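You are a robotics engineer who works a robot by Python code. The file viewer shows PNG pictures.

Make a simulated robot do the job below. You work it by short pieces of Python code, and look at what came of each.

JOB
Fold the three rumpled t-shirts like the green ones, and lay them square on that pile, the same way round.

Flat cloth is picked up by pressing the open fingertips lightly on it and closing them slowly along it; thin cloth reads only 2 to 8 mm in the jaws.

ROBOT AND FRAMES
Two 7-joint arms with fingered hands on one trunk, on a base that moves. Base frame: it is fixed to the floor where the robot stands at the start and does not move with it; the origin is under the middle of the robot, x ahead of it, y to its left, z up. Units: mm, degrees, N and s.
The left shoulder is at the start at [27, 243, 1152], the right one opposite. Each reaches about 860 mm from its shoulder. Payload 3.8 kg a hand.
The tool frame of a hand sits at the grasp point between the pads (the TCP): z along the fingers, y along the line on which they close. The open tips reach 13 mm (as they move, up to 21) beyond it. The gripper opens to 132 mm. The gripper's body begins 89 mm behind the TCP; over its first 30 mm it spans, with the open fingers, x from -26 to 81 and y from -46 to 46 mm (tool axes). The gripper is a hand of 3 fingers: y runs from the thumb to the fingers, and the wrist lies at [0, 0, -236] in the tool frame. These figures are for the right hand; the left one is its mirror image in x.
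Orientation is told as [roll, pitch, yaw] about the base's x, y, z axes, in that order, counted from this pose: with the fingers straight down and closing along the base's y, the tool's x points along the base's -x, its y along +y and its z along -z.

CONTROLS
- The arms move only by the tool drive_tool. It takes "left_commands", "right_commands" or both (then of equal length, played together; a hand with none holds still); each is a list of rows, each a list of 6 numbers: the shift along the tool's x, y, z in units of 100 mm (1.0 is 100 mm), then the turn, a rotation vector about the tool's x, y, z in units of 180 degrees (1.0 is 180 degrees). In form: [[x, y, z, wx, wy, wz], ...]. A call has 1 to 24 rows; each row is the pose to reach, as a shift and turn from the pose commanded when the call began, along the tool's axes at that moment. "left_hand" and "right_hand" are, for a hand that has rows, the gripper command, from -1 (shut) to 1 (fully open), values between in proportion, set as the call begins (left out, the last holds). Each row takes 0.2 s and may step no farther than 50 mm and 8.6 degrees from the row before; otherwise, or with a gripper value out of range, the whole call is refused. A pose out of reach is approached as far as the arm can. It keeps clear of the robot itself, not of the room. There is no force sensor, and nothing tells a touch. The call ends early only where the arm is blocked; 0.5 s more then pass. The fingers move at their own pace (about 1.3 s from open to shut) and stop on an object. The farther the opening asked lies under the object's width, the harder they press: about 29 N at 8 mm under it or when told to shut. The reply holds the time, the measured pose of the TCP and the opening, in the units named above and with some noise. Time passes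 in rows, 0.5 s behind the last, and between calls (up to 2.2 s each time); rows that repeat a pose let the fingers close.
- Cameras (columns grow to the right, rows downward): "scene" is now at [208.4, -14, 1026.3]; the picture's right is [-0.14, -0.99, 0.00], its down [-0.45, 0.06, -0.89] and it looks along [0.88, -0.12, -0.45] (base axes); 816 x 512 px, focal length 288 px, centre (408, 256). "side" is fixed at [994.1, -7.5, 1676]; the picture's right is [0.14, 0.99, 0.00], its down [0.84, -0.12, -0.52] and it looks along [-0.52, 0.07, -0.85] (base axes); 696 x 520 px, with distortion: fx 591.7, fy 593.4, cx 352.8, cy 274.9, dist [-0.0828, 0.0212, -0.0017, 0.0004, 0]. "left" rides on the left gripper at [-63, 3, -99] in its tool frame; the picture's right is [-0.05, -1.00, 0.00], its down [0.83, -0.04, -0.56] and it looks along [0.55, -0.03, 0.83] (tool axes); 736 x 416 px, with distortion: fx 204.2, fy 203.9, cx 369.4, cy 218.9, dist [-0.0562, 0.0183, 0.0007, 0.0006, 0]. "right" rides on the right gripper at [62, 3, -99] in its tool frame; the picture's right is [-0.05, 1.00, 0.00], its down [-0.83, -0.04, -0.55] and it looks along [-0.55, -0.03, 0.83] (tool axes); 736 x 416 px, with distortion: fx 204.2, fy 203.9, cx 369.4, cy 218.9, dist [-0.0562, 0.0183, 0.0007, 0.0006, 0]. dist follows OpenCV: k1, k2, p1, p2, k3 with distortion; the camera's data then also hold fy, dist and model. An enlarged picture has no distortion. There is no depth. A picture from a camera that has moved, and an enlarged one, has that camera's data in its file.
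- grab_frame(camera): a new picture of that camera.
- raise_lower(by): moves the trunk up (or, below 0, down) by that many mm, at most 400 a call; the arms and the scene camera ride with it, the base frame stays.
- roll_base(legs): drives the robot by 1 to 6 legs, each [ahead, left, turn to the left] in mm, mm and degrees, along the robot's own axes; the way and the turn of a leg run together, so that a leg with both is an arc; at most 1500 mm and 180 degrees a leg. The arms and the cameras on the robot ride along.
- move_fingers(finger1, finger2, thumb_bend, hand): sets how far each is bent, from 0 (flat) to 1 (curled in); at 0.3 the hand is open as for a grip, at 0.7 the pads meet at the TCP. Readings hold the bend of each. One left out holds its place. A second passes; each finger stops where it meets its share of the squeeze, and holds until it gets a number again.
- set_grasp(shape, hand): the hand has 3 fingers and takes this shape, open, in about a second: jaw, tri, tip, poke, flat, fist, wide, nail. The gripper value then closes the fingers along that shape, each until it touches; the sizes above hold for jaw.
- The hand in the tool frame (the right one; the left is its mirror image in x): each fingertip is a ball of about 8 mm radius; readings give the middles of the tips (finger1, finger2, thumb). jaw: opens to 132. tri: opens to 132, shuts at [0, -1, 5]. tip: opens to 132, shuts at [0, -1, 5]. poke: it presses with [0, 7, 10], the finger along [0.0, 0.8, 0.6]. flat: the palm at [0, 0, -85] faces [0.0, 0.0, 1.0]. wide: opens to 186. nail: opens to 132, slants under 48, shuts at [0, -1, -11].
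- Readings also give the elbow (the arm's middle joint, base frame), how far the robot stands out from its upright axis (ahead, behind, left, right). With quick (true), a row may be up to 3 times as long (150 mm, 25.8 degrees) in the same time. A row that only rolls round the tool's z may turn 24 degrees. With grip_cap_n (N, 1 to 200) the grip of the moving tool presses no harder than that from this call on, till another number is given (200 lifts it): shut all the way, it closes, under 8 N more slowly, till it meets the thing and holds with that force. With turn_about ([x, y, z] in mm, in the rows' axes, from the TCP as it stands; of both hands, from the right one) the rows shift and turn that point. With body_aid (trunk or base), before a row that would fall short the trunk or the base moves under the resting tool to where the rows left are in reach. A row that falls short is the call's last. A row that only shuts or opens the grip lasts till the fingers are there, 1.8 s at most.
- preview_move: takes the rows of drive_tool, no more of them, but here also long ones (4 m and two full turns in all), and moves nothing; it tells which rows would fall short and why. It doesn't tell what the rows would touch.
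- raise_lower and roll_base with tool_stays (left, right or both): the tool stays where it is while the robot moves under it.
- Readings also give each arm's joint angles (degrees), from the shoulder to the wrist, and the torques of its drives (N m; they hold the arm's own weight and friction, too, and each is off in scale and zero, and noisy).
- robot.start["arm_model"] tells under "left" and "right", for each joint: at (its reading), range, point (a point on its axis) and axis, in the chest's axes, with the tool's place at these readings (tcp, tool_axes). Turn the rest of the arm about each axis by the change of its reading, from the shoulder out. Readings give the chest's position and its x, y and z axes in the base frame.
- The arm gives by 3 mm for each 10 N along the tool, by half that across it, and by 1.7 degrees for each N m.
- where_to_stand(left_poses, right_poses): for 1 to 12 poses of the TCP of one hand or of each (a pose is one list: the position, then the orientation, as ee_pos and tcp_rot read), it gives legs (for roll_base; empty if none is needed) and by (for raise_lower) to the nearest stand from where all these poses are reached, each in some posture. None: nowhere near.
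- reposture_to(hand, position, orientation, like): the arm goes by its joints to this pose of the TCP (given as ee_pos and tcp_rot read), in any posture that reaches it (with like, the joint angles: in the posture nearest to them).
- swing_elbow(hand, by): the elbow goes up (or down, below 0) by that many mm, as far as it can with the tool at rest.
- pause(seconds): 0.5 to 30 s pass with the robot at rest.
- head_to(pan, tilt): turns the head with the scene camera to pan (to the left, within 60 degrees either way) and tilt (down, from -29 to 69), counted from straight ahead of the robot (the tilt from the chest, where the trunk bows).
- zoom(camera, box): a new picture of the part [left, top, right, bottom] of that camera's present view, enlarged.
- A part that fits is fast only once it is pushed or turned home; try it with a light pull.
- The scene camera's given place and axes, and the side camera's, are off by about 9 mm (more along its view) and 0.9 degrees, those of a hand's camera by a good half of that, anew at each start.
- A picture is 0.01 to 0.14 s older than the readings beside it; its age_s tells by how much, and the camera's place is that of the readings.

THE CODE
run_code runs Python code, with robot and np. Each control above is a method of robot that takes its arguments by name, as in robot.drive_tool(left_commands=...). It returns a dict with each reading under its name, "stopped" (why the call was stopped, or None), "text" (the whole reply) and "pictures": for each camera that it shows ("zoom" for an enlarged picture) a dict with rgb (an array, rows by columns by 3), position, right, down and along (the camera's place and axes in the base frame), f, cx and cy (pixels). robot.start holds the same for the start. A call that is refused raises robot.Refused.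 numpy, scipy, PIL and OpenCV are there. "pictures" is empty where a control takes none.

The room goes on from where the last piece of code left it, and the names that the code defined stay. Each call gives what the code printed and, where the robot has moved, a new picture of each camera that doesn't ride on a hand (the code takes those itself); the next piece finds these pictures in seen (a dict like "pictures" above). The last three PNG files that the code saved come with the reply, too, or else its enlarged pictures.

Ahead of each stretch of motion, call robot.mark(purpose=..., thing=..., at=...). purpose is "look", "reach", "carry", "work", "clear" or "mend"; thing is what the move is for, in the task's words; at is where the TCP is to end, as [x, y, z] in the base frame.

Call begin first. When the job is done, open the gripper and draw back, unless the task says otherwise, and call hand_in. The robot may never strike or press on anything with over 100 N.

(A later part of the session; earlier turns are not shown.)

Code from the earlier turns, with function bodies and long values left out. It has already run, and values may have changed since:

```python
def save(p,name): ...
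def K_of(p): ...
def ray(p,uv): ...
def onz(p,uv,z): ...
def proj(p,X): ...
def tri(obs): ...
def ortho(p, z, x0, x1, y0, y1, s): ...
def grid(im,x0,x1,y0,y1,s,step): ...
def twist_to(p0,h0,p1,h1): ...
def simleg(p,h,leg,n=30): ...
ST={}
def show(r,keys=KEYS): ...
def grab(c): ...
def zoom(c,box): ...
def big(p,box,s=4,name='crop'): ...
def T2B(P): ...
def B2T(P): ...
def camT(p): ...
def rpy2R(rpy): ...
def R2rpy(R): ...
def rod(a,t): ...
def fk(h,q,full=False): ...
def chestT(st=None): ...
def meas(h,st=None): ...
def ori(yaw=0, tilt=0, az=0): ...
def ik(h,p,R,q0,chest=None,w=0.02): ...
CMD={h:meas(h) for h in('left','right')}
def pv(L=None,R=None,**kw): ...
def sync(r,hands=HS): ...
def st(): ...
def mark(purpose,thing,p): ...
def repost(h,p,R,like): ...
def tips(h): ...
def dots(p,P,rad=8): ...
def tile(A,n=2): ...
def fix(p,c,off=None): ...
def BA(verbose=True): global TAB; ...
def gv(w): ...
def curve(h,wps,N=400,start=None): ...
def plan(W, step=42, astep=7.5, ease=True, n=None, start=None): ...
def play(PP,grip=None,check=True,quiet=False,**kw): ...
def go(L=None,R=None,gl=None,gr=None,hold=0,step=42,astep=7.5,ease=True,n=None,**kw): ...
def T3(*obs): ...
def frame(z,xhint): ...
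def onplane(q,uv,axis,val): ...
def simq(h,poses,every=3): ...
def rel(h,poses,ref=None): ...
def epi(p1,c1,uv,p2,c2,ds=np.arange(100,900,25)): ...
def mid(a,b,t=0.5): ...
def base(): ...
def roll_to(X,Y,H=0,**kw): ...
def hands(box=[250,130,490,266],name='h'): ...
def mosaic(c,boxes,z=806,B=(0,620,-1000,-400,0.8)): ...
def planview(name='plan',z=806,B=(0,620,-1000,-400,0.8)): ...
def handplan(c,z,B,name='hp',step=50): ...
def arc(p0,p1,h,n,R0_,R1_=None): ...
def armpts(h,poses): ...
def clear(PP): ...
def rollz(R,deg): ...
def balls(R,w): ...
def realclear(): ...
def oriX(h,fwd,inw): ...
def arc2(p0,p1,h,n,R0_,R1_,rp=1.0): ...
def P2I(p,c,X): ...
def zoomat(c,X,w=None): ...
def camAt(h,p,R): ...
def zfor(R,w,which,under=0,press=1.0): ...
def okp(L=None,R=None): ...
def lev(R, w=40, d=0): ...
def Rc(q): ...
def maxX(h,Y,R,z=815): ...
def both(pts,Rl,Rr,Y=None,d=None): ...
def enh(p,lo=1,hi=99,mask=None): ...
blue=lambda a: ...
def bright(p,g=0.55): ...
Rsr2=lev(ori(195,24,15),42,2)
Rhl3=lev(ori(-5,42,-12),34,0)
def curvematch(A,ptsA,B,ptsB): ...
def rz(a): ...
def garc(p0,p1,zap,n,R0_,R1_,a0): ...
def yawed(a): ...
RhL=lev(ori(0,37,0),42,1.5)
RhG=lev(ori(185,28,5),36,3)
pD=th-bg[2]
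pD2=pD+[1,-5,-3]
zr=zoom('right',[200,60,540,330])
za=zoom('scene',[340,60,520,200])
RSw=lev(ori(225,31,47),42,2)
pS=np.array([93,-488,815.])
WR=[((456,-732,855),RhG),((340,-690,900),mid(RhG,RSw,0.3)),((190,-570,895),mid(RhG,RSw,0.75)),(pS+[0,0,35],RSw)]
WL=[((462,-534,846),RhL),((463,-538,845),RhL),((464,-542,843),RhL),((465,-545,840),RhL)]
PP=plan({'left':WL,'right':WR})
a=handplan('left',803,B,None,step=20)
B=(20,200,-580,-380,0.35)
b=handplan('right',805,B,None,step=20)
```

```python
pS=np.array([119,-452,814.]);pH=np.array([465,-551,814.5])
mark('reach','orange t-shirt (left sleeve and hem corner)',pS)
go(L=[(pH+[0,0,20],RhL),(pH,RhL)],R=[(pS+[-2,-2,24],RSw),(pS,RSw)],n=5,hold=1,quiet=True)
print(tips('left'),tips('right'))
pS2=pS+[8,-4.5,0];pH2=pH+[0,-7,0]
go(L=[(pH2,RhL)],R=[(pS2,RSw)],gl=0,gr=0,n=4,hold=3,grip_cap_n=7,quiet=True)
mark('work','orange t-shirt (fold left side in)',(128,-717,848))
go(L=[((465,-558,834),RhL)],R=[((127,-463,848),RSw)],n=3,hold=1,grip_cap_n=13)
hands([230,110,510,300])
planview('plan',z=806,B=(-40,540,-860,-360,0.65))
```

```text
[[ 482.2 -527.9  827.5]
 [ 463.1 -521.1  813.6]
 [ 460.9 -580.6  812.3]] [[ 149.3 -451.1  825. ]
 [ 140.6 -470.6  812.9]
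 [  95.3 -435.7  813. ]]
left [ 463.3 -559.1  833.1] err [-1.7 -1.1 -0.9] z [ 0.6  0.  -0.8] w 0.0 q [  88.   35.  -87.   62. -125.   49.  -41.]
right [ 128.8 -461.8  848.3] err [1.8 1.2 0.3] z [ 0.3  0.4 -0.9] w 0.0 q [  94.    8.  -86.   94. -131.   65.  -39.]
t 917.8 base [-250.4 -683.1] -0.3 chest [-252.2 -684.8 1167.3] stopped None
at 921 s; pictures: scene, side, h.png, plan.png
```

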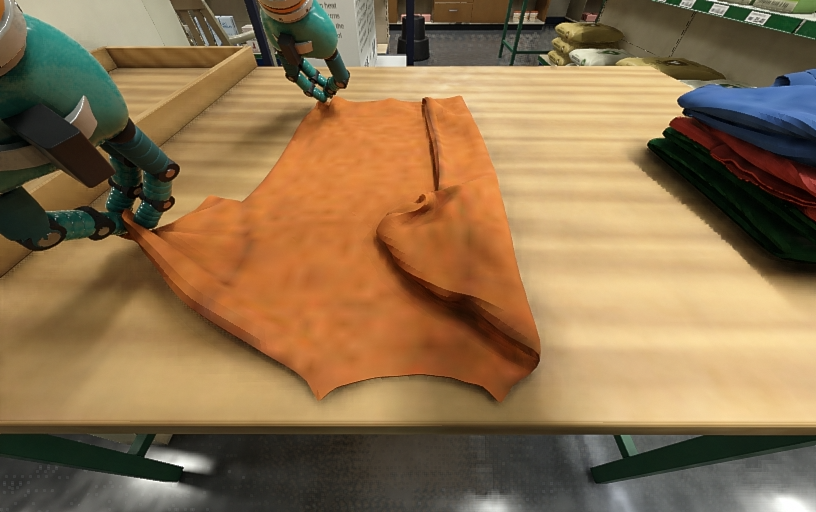

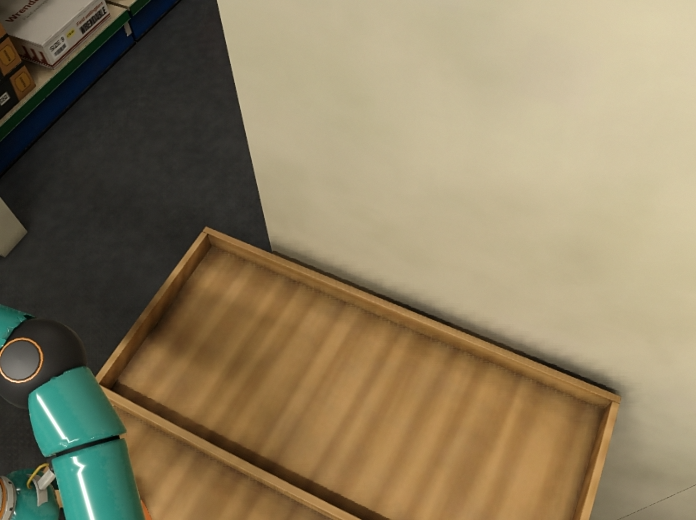

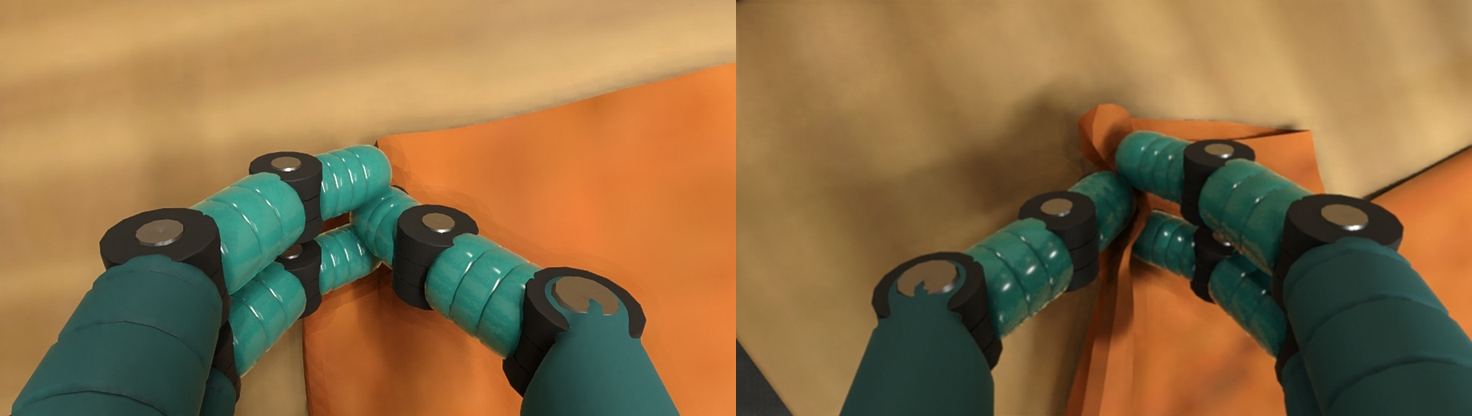

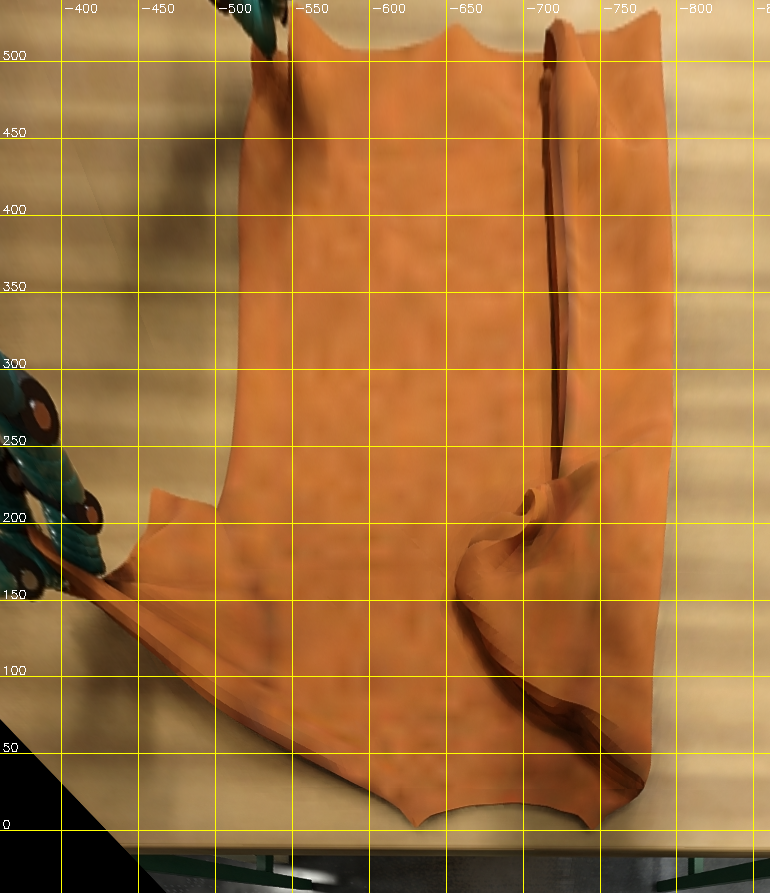

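```python
n=11
AR=garc((128,-457,818),(130,-712,850),916,n,RSw,Rsr2,0.33)
AL=garc((465,-558,820),(465,-605,832),847,n,RhL,Rhl3,0.6)
print([a[0].round() for a in AR]);print([a[0].round() for a in AL])
PP={'left':AL+[AL[-1]],'right':AR+[AR[-1]]};clear(PP)
play(PP)
planview('plan',z=810,B=(-40,540,-860,-360,0.65))
B=(380,560,-700,-500,0.35);a=handplan('left',812,B,None,step=20)
B=(0,260,-840,-540,0.505);b=handplan('right',815,B,None,step=20)
h_=min(a.shape[0],b.shape[0]);save({'rgb':np.hstack([a[:h_],b[:h_]])},'hp')
```

```text
[array([ 128., -478.,  866.]), array([ 128., -500.,  884.]), array([ 129., -526.,  900.]), array([ 129., -557.,  911.]), array([ 129., -589.,  917.]), array([ 129., -621.,  917.]), array([ 130., -651.,  912.]), array([ 130., -676.,  902.]), array([ 130., -696.,  888.]), array([ 130., -708.,  870.]), array([ 130., -712.,  850.])]
[array([ 465., -566.,  837.]), array([ 465., -570.,  841.]), array([ 465., -575.,  845.]), array([ 465., -580.,  847.]), array([ 465., -586.,  848.]), array([ 465., -591.,  848.]), array([ 465., -596.,  846.]), array([ 465., -600.,  844.]), array([ 465., -603.,  841.]), array([ 465., -604.,  837.]), array([ 465., -605.,  832.])]
arm axis distance [124, 114, 111, 119, 132, 149, 166, 182, 194, 203, 208, 208]
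left [ 463.2 -606.   832.4] err [-1.8 -1.   0.4] z [ 0.7 -0.1 -0.7] w 0.0 q [  86.   34.  -87.   64. -130.   41.  -44.]
right [ 130.6 -711.2  851. ] err [0.6 0.8 1. ] z [ 0.4  0.1 -0.9] w 0.0 q [  85.   40.  -86.  127. -132.   83.  -13.]
t 928.2 base [-250.4 -683.1] -0.3 chest [-252.6 -684.8 1167.6] stopped None
at 932 s; pictures: scene, side, plan.png, hp.png
```

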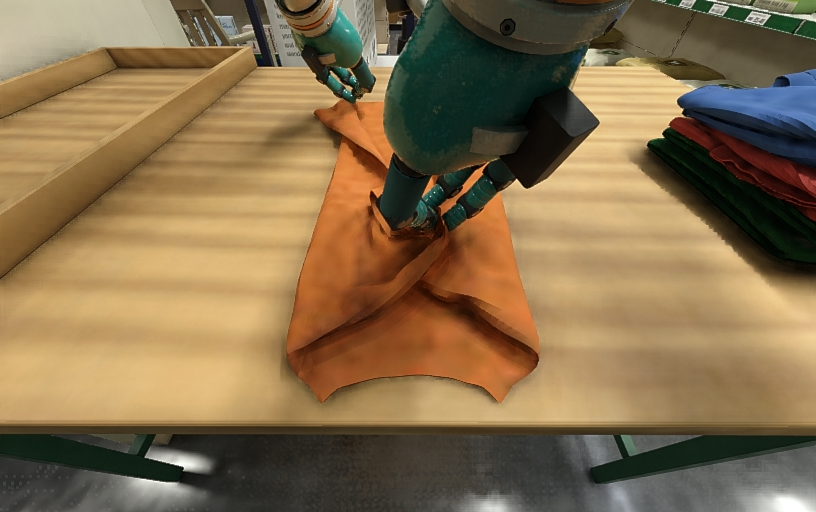

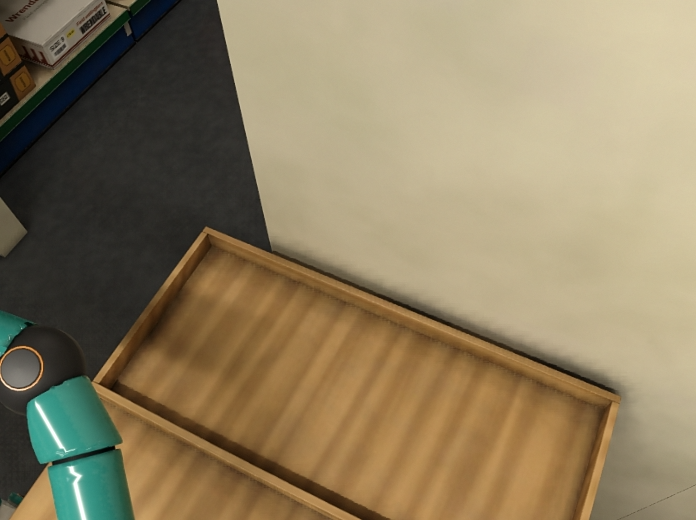

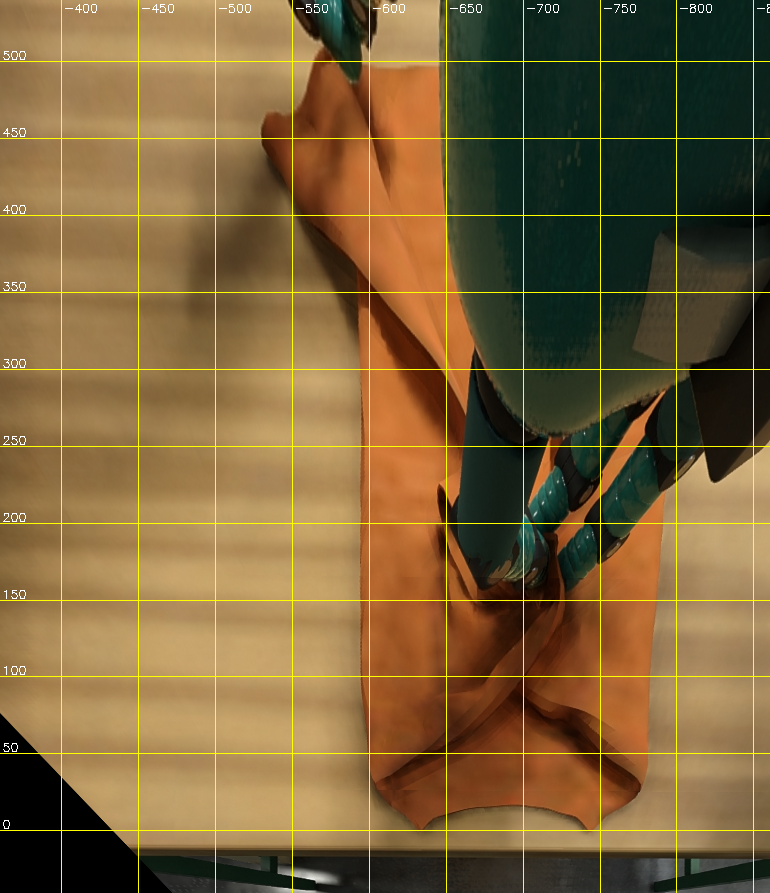

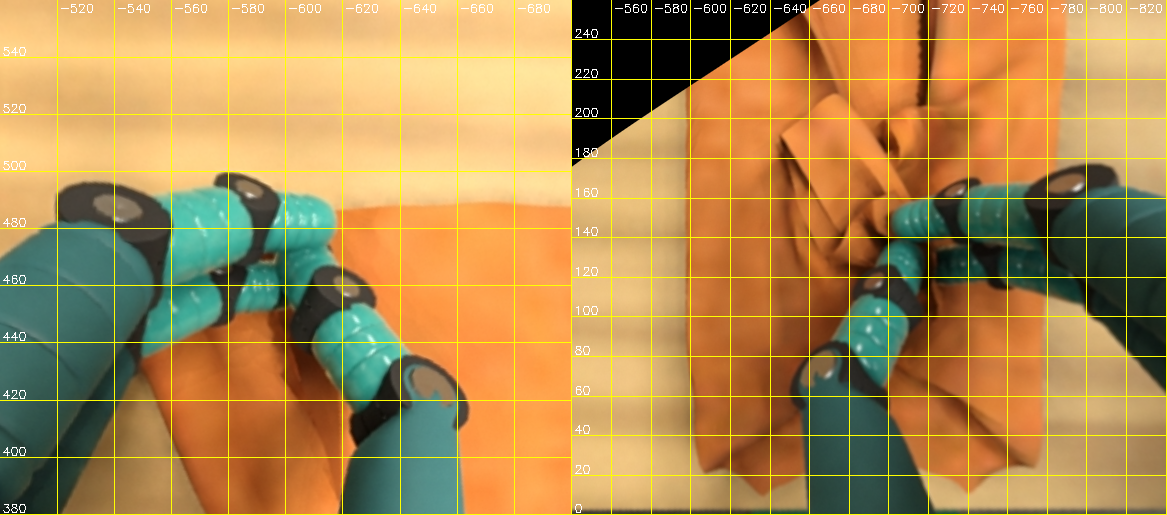

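```python
RhL5=lev(ori(-10,32,-5),40,2);b5=balls(RhL5,40);print(b5)
mark('mend','orange t-shirt (left hem corner)',(445,-548,820))
go(L=[((460,-590,852),mid(Rhl3,RhL5,0.4)),((440,-550,858),RhL5)],gl=40,hold=1)
B=(340,540,-660,-460,0.33);a=handplan('left',812,B,'hp',step=20)
za=zoom('scene',[280,70,420,200]);save(za,'za')
zl=zoom('left',[240,100,520,300]);save(zl,'zl')
```

```text
[[  2.5  30.2  -6. ]
 [ 21.3  21.5   6.2]
 [ -7.5 -27.2  -7.9]]
left [ 440.3 -548.7  860. ] err [0.3 1.3 2. ] z [ 0.5 -0.1 -0.8] w 37.3 q [  90.   41.  -86.   69. -115.   52.  -52.]
right [ 130.7 -711.5  850.9] err [0.7 0.5 0.9] z [ 0.4  0.1 -0.9] w 0.0 q [  85.   40.  -86.  127. -132.   83.  -13.]
t 933.6 base [-250.4 -683.2] -0.3 chest [-252.4 -684.9 1167.6] stopped None
at 936 s; pictures: scene, side, hp.png, za.png, zl.png
```

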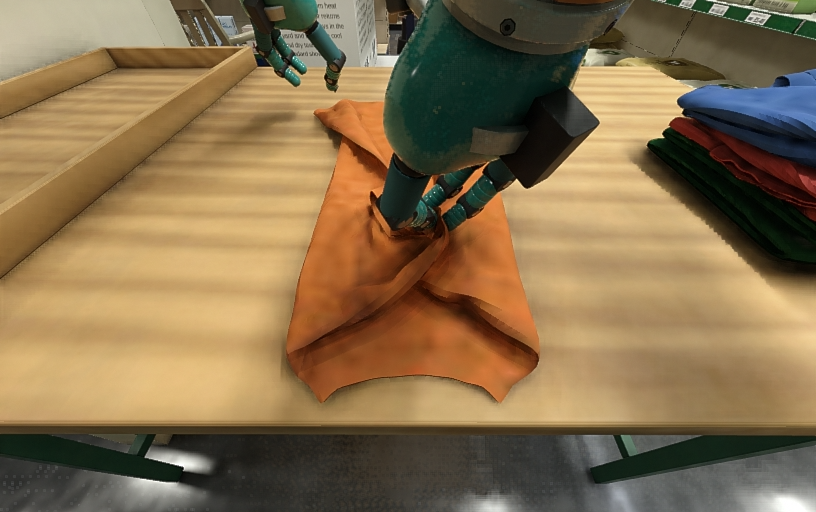

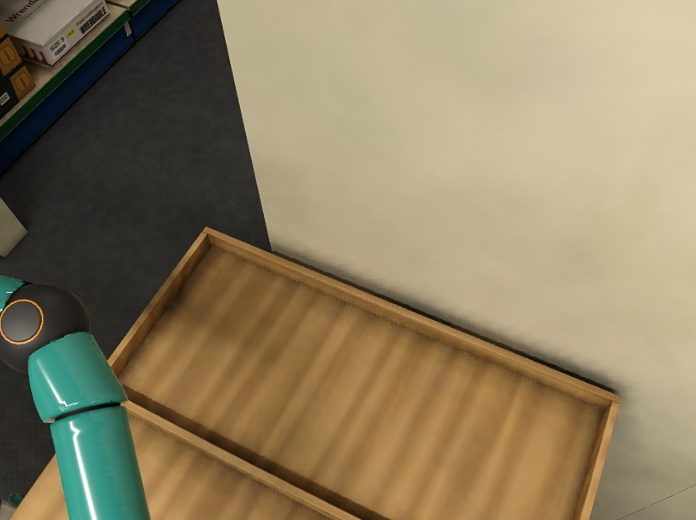

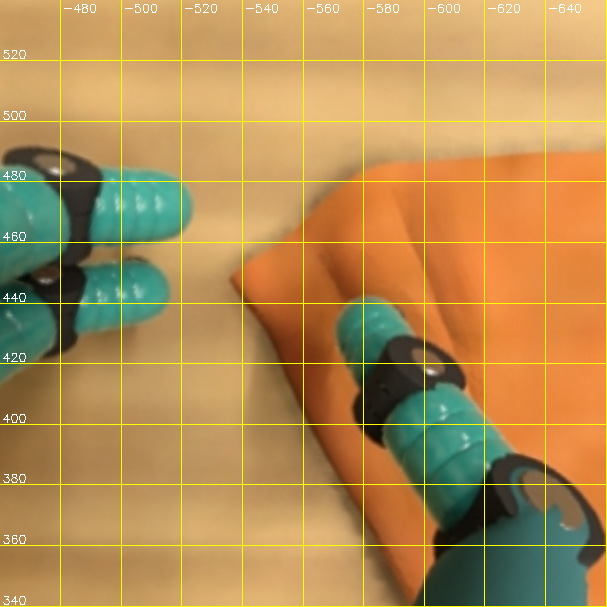

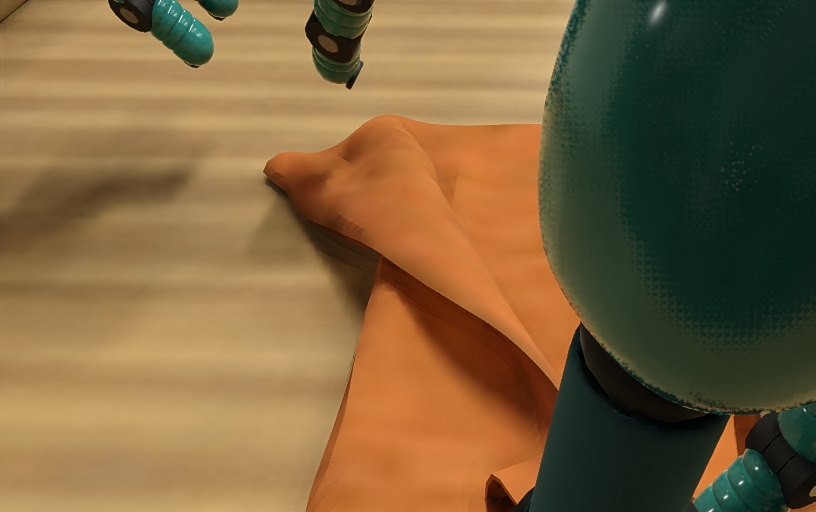

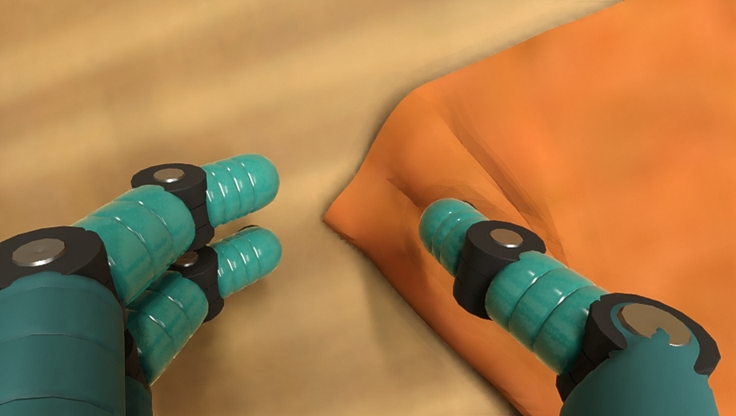

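```python
RhL6=lev(ori(30,30,28),40,0);b6=balls(RhL6,40);print(b6,RhL6[:,1])
f2=np.array([424,-536,808.5]);i2=int(np.argmin(b6[:2,2]));pE=f2-b6[i2];print(pE,pE+b6)
yv=RhL6[:,1].copy();yv[2]=0;yv/=np.linalg.norm(yv)
go(L=[(pE+[0,0,22],RhL6),(pE,RhL6)],n=5,hold=1,quiet=True);print(tips('left'))
pE2=pE-11*yv
go(L=[(pE2,RhL6)],gl=0,n=4,hold=3,grip_cap_n=7,quiet=True);print(tips('left'))
go(L=[(pE2+[3,-4,24],RhL6)],n=3,hold=1,grip_cap_n=14)
za=zoom('scene',[280,70,420,200]);save(za,'za')
zl=zoom('left',[240,100,520,300]);save(zl,'zl')
```

```text
[[-15.6  25.7  -6.8]
 [  4.9  30.1   4.9]
 [  9.6 -26.8  -7. ]] [-0.3  1.   0.1]
[ 439.6 -561.7  815.3] [[ 424.  -536.   808.5]
 [ 444.5 -531.7  820.1]
 [ 449.2 -588.5  808.3]]
Traceback (most recent call last):
  File "code312", line 4, in <module>
    go(L=[(pE+[0,0,22],RhL6),(pE,RhL6)],n=5,hold=1,quiet=True);print(tips('left'))
    ~~^^^^^^^^^^^^^^^^^^^^^^^^^^^^^^^^^^^^^^^^^^^^^^^^^^^^^^^^
  File "code18", line 53, in go
    return play(PP,g,**kw)
  File "code18", line 36, in play
    r=robot.drive_tool(**args,**kw);sync(r,())
Refused: row 2 steps farther than a row can; nothing moved
at 939 s; pictures: scene, side
```

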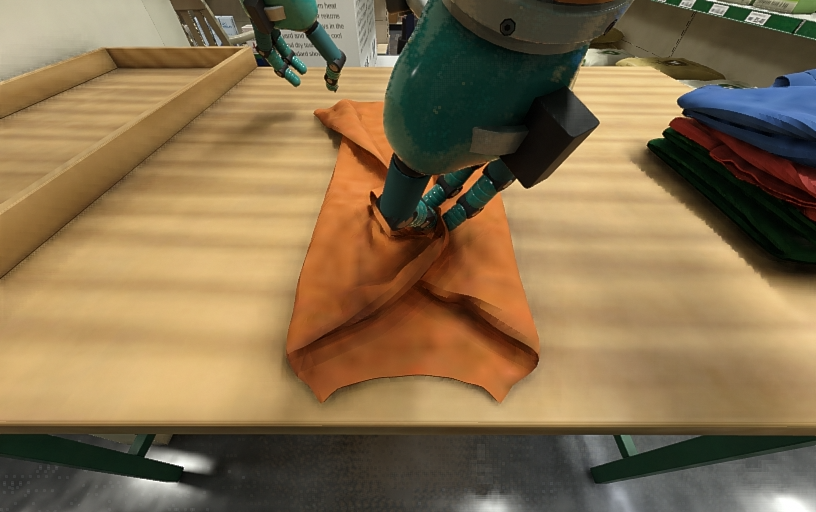

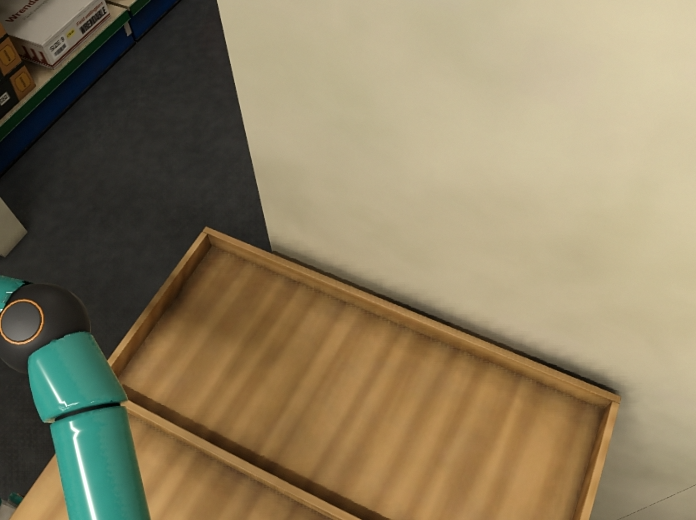

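```python
pE=pE+[-2,1,0]
go(L=[(pE+[0,0,24],RhL6),(pE,RhL6)],step=18,hold=1,quiet=True);print(tips('left'))
pE2=pE-11*yv
go(L=[(pE2,RhL6)],gl=0,n=4,hold=3,grip_cap_n=7,quiet=True);print(tips('left'))
go(L=[(pE2+[3,-4,24],RhL6)],n=3,hold=1,grip_cap_n=14)
za=zoom('scene',[280,70,420,200]);save(za,'za')
zl=zoom('left',[240,100,520,300]);save(zl,'zl')
```

```text
[[ 444.2 -531.6  823. ]
 [ 422.  -535.9  811. ]
 [ 446.9 -587.6  812.1]]
[[ 453.3 -562.1  820. ]
 [ 430.2 -557.1  808.7]
 [ 445.  -574.2  813.9]]
left [ 443.4 -575.2  840. ] err [-0.2  0.1  0.7] z [ 0.4  0.2 -0.9] w 0.0 q [  92.   22.  -86.   48. -118.   68.  -22.]
right [ 130.6 -711.2  851.2] err [0.6 0.8 1.2] z [ 0.4  0.1 -0.9] w 0.0 q [  85.   40.  -86.  127. -132.   83.  -13.]
t 949.2 base [-250.4 -683.1] -0.3 chest [-252.1 -685.2 1168.1] stopped None
at 951 s; pictures: scene, side, za.png, zl.png
```

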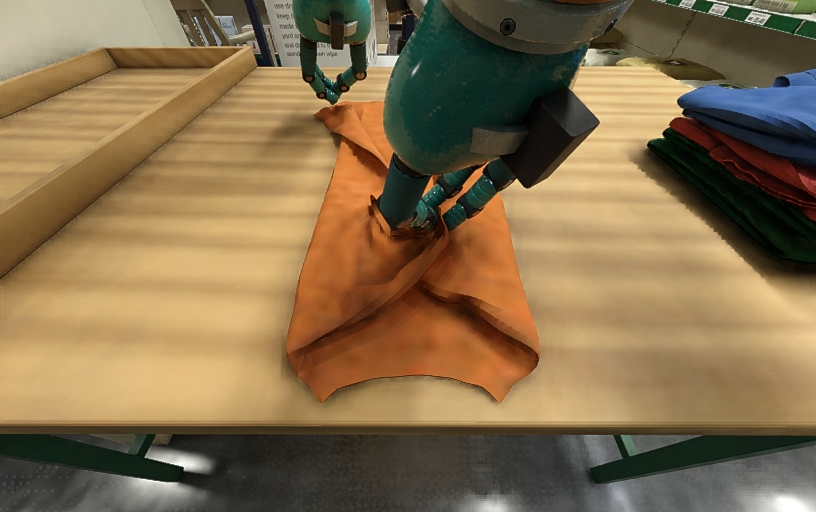

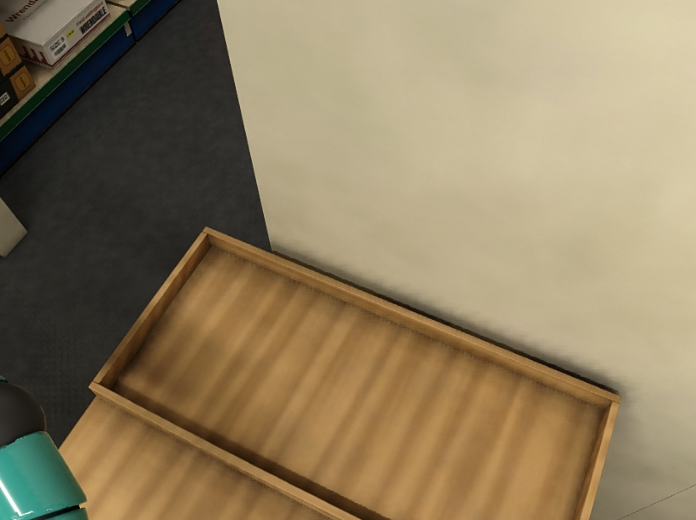

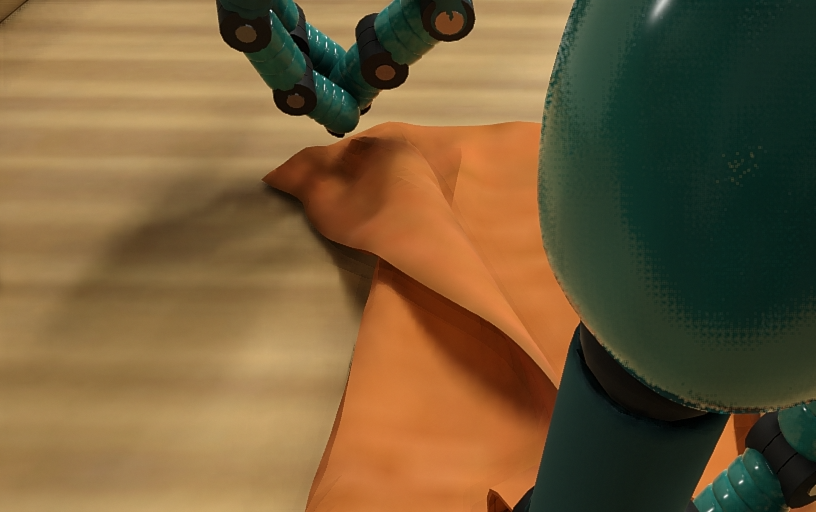

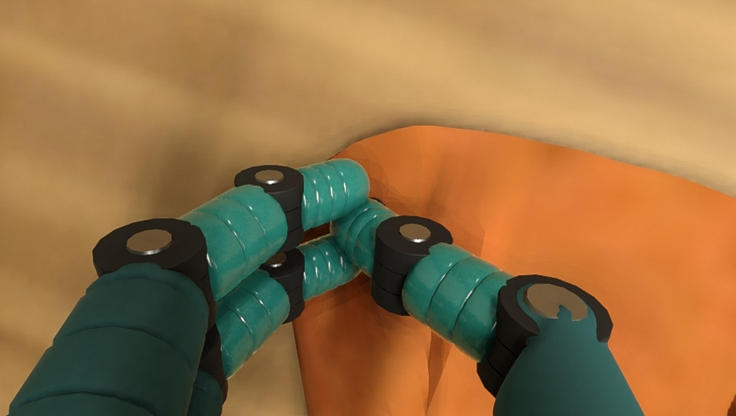

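```python
mark('clear','orange t-shirt',(135,-735,910))
Rr_=rollz(Rsr2,25)
go(R=[((132,-718,843),Rsr2)],n=2,quiet=True)
go(R=[((136,-730,843),Rsr2)],L=[((440,-572,856),RhL6)],gr=28,gl=40,n=3,quiet=True)
go(R=[((142,-746,856),Rsr2),((150,-755,880),mid(Rsr2,Rr_)),((175,-765,915),Rr_)],step=22,hold=1)
planview('plan',z=815,B=(-40,540,-860,-460,0.65))
B=(60,340,-820,-560,0.45);b=handplan('right',825,B,'hp',step=20)
za=zoom('scene',[290,130,560,330]);save(za,'za')
```

```text
left [ 438.8 -573.6  855.6] err [-1.2 -1.6 -0.4] z [ 0.4  0.2 -0.9] w 39.9 q [  93.   25.  -86.   52. -118.   69.  -20.]
right [ 176.4 -762.7  916.6] err [1.4 2.3 1.6] z [ 0.4  0.1 -0.9] w 29.0 q [  86.   53.  -75.  128. -121.   81.   -2.]
t 956.3 base [-250.4 -683.1] -0.3 chest [-252.3 -685.1 1168.4] stopped None
at 956 s; pictures: scene, side, plan.png, hp.png, za.png
```

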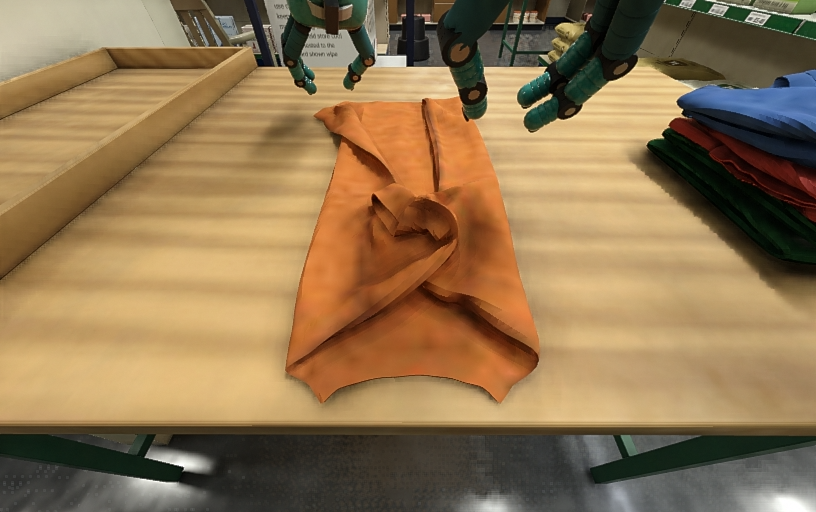

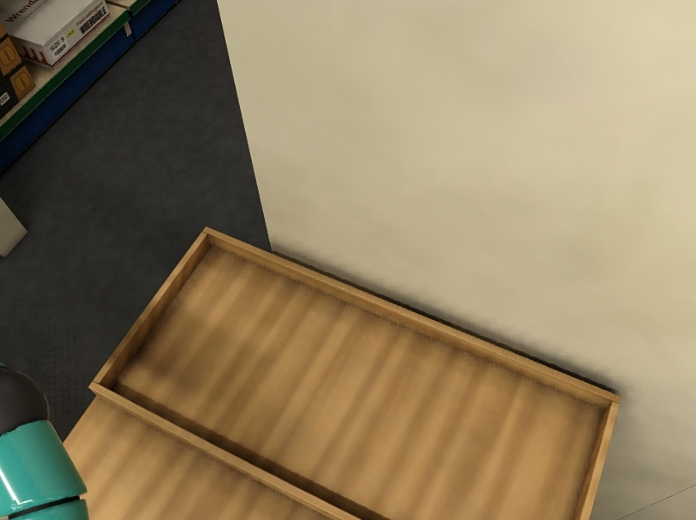

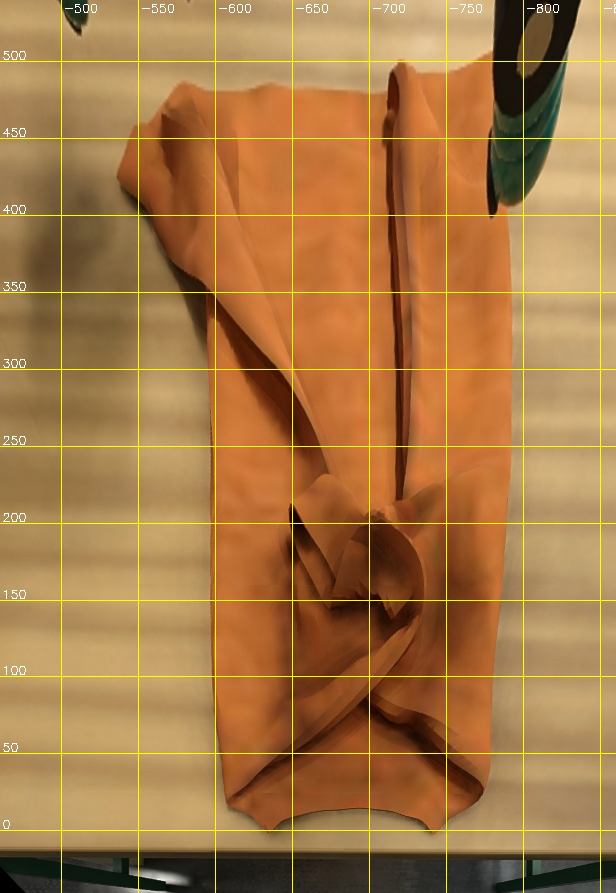

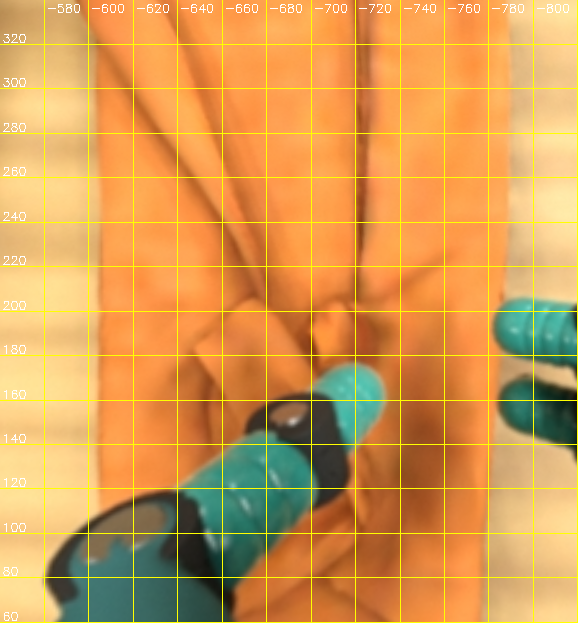

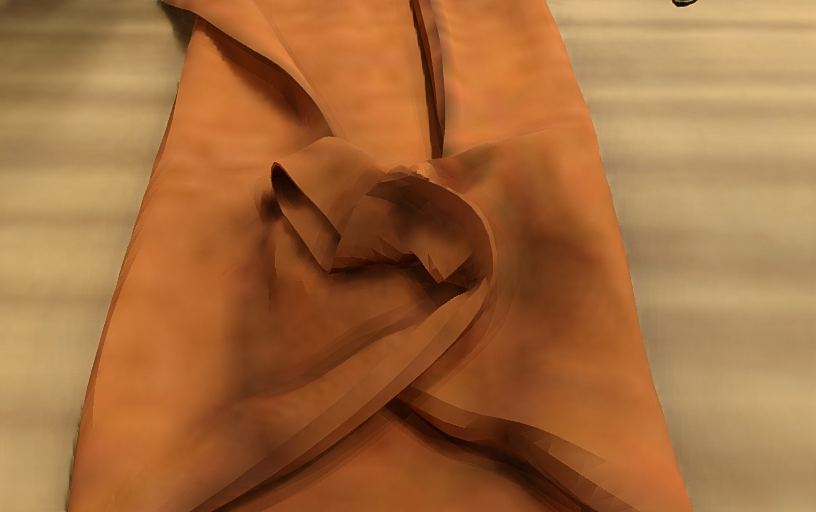

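```python
mark('mend','orange t-shirt (left hem corner and cuff)',(440,-560,815))
roll_to(-153,-690,0,tool_stays='left')
RuL=ori(25,2,0);RuR=ori(200,4,60)
print(balls(RuL,42),balls(RuR,30))
go(L=[((438,-560,855),RuL)],R=[((205,-690,895),mid(CMD['right'][1],RuR,0.7)),((182,-668,880),RuR)],gl=42,gr=30,hold=1)
print(realclear())
B=(340,540,-660,-460,0.33);a=handplan('left',810,B,None,step=20)
B=(80,280,-780,-580,0.33);b=handplan('right',830,B,None,step=20)
save({'rgb':np.hstack([a,b])},'hp')
zr=zoom('right',[240,100,520,300]);save(zr,'zr')
za=zoomat('scene',np.array([170,-680,830.]),260);save(za,'za')
```

```text
[]
left [ 437.6 -570.8  857.2] err [0. 0. 0.] z [ 0.4  0.2 -0.9] w 39.9 q [  93.   38.  -89.   86. -122.   78.    1.]
right [ 271.6 -767.2  917.9] err [0. 0. 0.] z [ 0.4  0.1 -0.9] w 29.0 q [  86.   53.  -75.  128. -121.   81.   -2.]
t 959.0 base [-148.7 -689.8] 0.2 chest [-154.7 -691.9 1168. ] stopped None
[[-22.9  21.2  -5.8]
 [ -1.2  31.4  -5. ]
 [ 12.8 -27.2  -3.6]] [[ 19.3 -17.2  -5.4]
 [ -3.2 -25.4  -6.7]
 [ -8.1  22.8  -2.9]]
Traceback (most recent call last):
  File "code315", line 5, in <module>
    go(L=[((438,-560,855),RuL)],R=[((205,-690,895),mid(CMD['right'][1],RuR,0.7)),((182,-668,880),RuR)],gl=42,gr=30,hold=1)
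    ~~^^^^^^^^^^^^^^^^^^^^^^^^^^^^^^^^^^^^^^^^^^^^^^^^^^^^^^^^^^^^^^^^^^^^^^^^^^^^^^^^^^^^^^^^^^^^^^^^^^^^^^^^^^^^^^^^^^^^
  File "code18", line 49, in go
    PP=plan(W,step,astep,ease,n)
  File "code18", line 17, in plan
    f=PchipInterpolator(u,P,axis=0);sl=Slerp(u,Rot.from_matrix(np.array(Rs)));F[h]=(f,sl)
ValueError: The length of `y` along `axis`=0 doesn't match the length of `x`
at 959 s; pictures: scene, side
```

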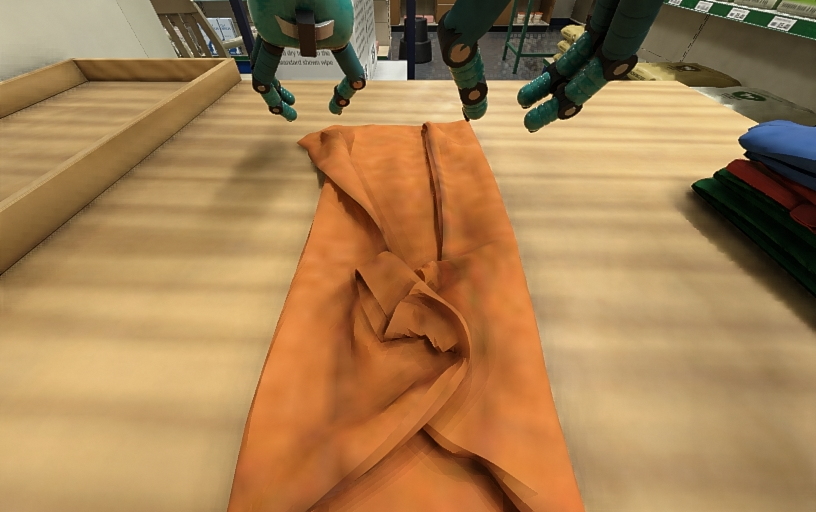

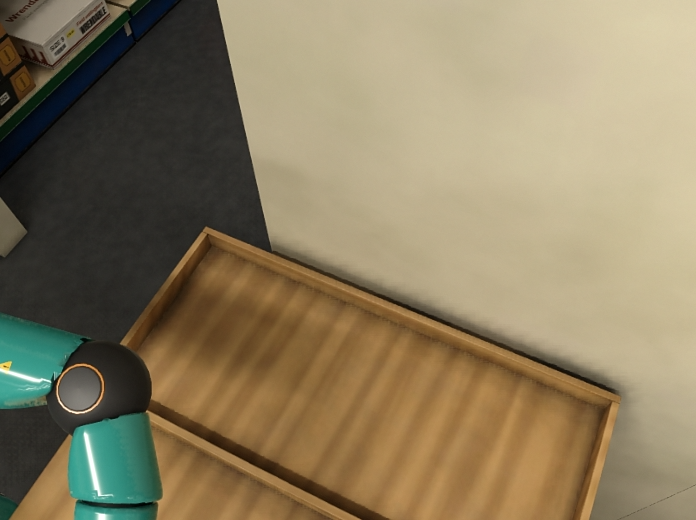

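```python
zb=zoom('scene',[310,230,510,380]);save(zb,'zb')
print(za['position'],zb['position'])
sc=grab('scene')
print('underarm corner',T3((za,'scene',(275,163)),(sc,'scene',(357,270))))
print('armpit',T3((za,'scene',(333,137)),(sc,'scene',(387,251))))
print('cuff mid',T3((za,'scene',(331,272)),(sc,'scene',(384,340))))
print('cuff top',T3((za,'scene',(383,180)),(sc,'scene',(415,283))))
print('cuff corner',T3((za,'scene',(440,282)),(sc,'scene',(445,352))))
print('end',T3((za,'scene',(492,275)),(sc,'scene',(469,355))))
```

```text
[ 891.3 -605.6 1007.1] [ 949.1 -528.5 1006.8]
underarm corner (array([ 178.9, -653.8,  838.4]), [0.3, 0.2])
armpit (array([ 201.9, -674.8,  834.6]), [0.2, 0.1])
cuff mid (array([ 127.2, -676.3,  830.7]), [0.9, 0.5])
cuff top (array([ 165.6, -695.5,  840.1]), [3.5, 1.8])
cuff corner (array([ 116.9, -713. ,  835.9]), [3.9, 2.1])
end (array([ 111.7, -726.9,  843.8]), [0.3, 0.2])
at 959 s; pictures: zb.png
```

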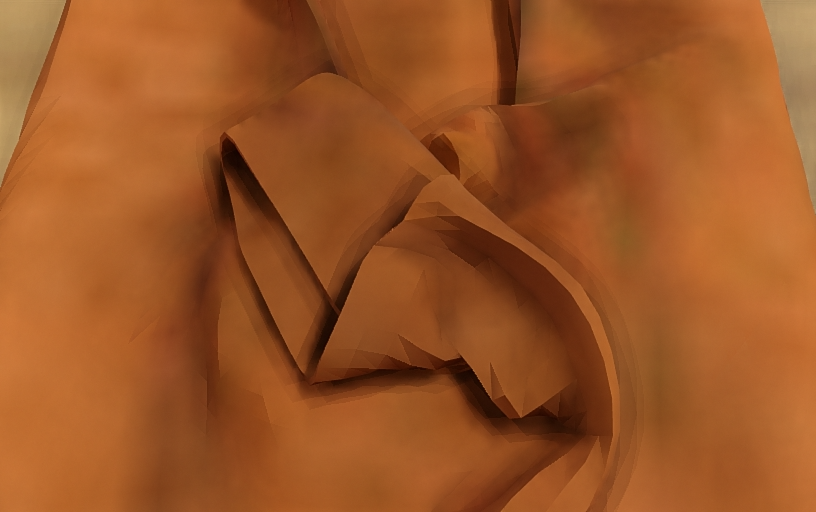

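```python
RuL=ori(25,2,-65);RuR=ori(180,5,-90)
print(balls(RuL,42),balls(RuR,30))
L=[((438,-564,856),mid(CMD['left'][1],RuL,0.7)),((436,-560,852),RuL)];R=[((215,-700,900),mid(CMD['right'][1],RuR,0.7)),((183,-668,872),RuR)]
PP=plan({'left':L,'right':R});clear(PP)
go(L=L,R=R,gl=42,gr=30,hold=1)
print(realclear())
B=(340,540,-660,-460,0.33);a=handplan('left',810,B,None,step=20)
B=(80,280,-780,-580,0.33);b=handplan('right',835,B,None,step=20)
save({'rgb':np.hstack([a,b])},'hp')
zl=zoom('left',[240,100,520,300]);save(zl,'zl')
```

```text
[[-23.1  21.   -6. ]
 [ -1.3  31.2  -6. ]
 [ 12.7 -27.3  -3. ]] [[ 12.  -23.3  -3. ]
 [-12.  -23.3  -3. ]
 [  0.   23.6  -6.1]]
arm axis distance [151, 159, 173, 190, 206, 213]
left [ 436.3 -559.7  851. ] err [ 0.3  0.3 -1. ] z [ 0. -0. -1.] w 41.7 q [ 88.  37. -76.  62. -92.  79. -22.]
right [ 185.6 -668.2  870.4] err [ 2.6 -0.2 -1.6] z [ 0.  -0.1 -1. ] w 30.3 q [  90.   26.  -76.  108. -100.   93.   10.]
t 961.3 base [-148.6 -689.8] 0.2 chest [-154.1 -692.1 1168. ] stopped None
226.27417654795332
at 961 s; pictures: scene, side, hp.png, zl.png
```

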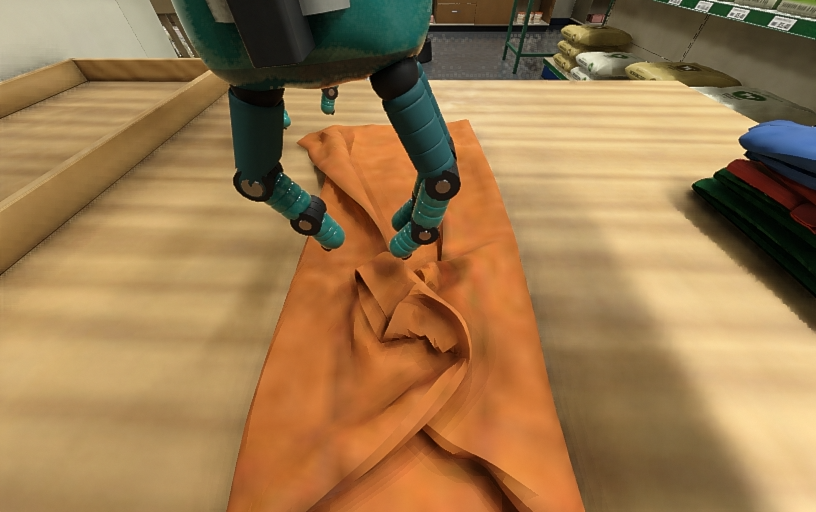

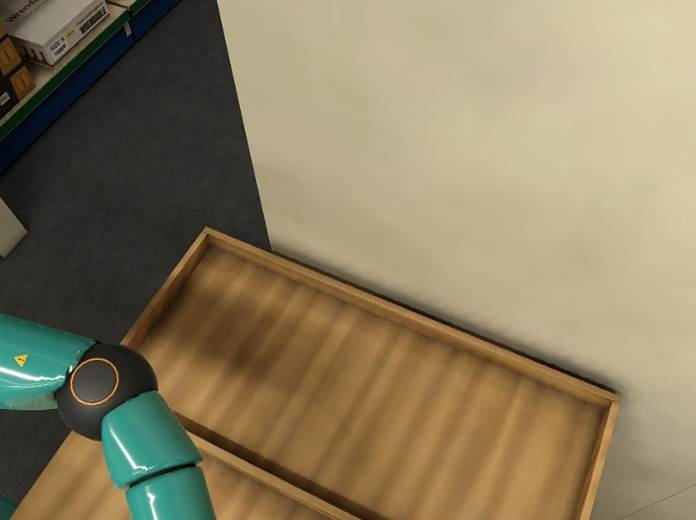

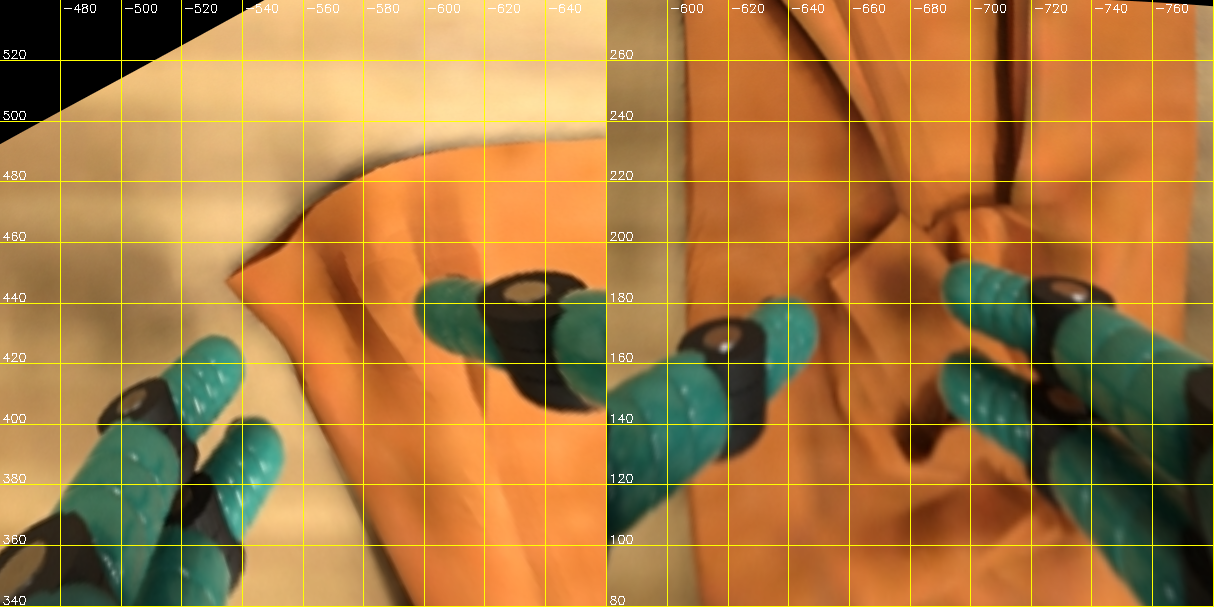

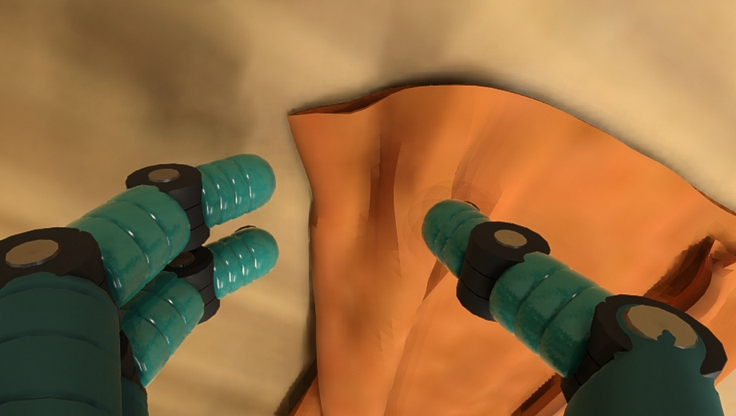

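```python
RuL=ori(25,1,115);yv=RuL[:,1].copy();yv[2]=0
pE=np.array([439,-565,813.]);pU=np.array([182,-666,833.])
go(L=[(pE,RuL)],R=[(pU,RuR)],n=4,hold=1,quiet=True);print(tips('left'),tips('right'))
pE2=pE-7*yv;pU2=pU+[0,-6,0]
go(L=[(pE2,RuL)],R=[(pU2,RuR)],gl=0,gr=0,n=4,hold=3,grip_cap_n=7,quiet=True);print(tips('left'),tips('right'))
go(L=[(pE2+[3,-4,26],RuL)],R=[(pU2+[3,-6,22],RuR)],n=3,hold=1,grip_cap_n=14)
hands([230,110,510,300])
```

```text
[[ 439.4 -533.8  811.5]
 [ 418.  -544.1  811.4]
 [ 452.5 -590.8  812.1]] [[ 195.8 -689.7  829. ]
 [ 172.2 -690.2  828.8]
 [ 183.1 -643.   825.8]]
[[ 450.6 -562.   809.6]
 [ 428.4 -570.   810.1]
 [ 448.3 -584.6  811.8]] [[ 196.6 -678.8  826.9]
 [ 172.1 -677.7  826.3]
 [ 183.5 -664.9  825.7]]
left [ 443.4 -573.7  838.3] err [-1.6  1.6 -0.7] z [-0.  0. -1.] w 0.1 q [ 90.  31. -78.  53. -93.  80. -24.]
right [ 186.1 -678.4  855.5] err [ 1.1 -0.4  0.5] z [ 0.  -0.1 -1. ] w 0.0 q [  88.   27.  -78.  108. -102.   92.    9.]
t 967.9 base [-148.6 -689.8] 0.2 chest [-154.3 -693.  1168.2] stopped None
at 968 s; pictures: scene, side, h.png
```

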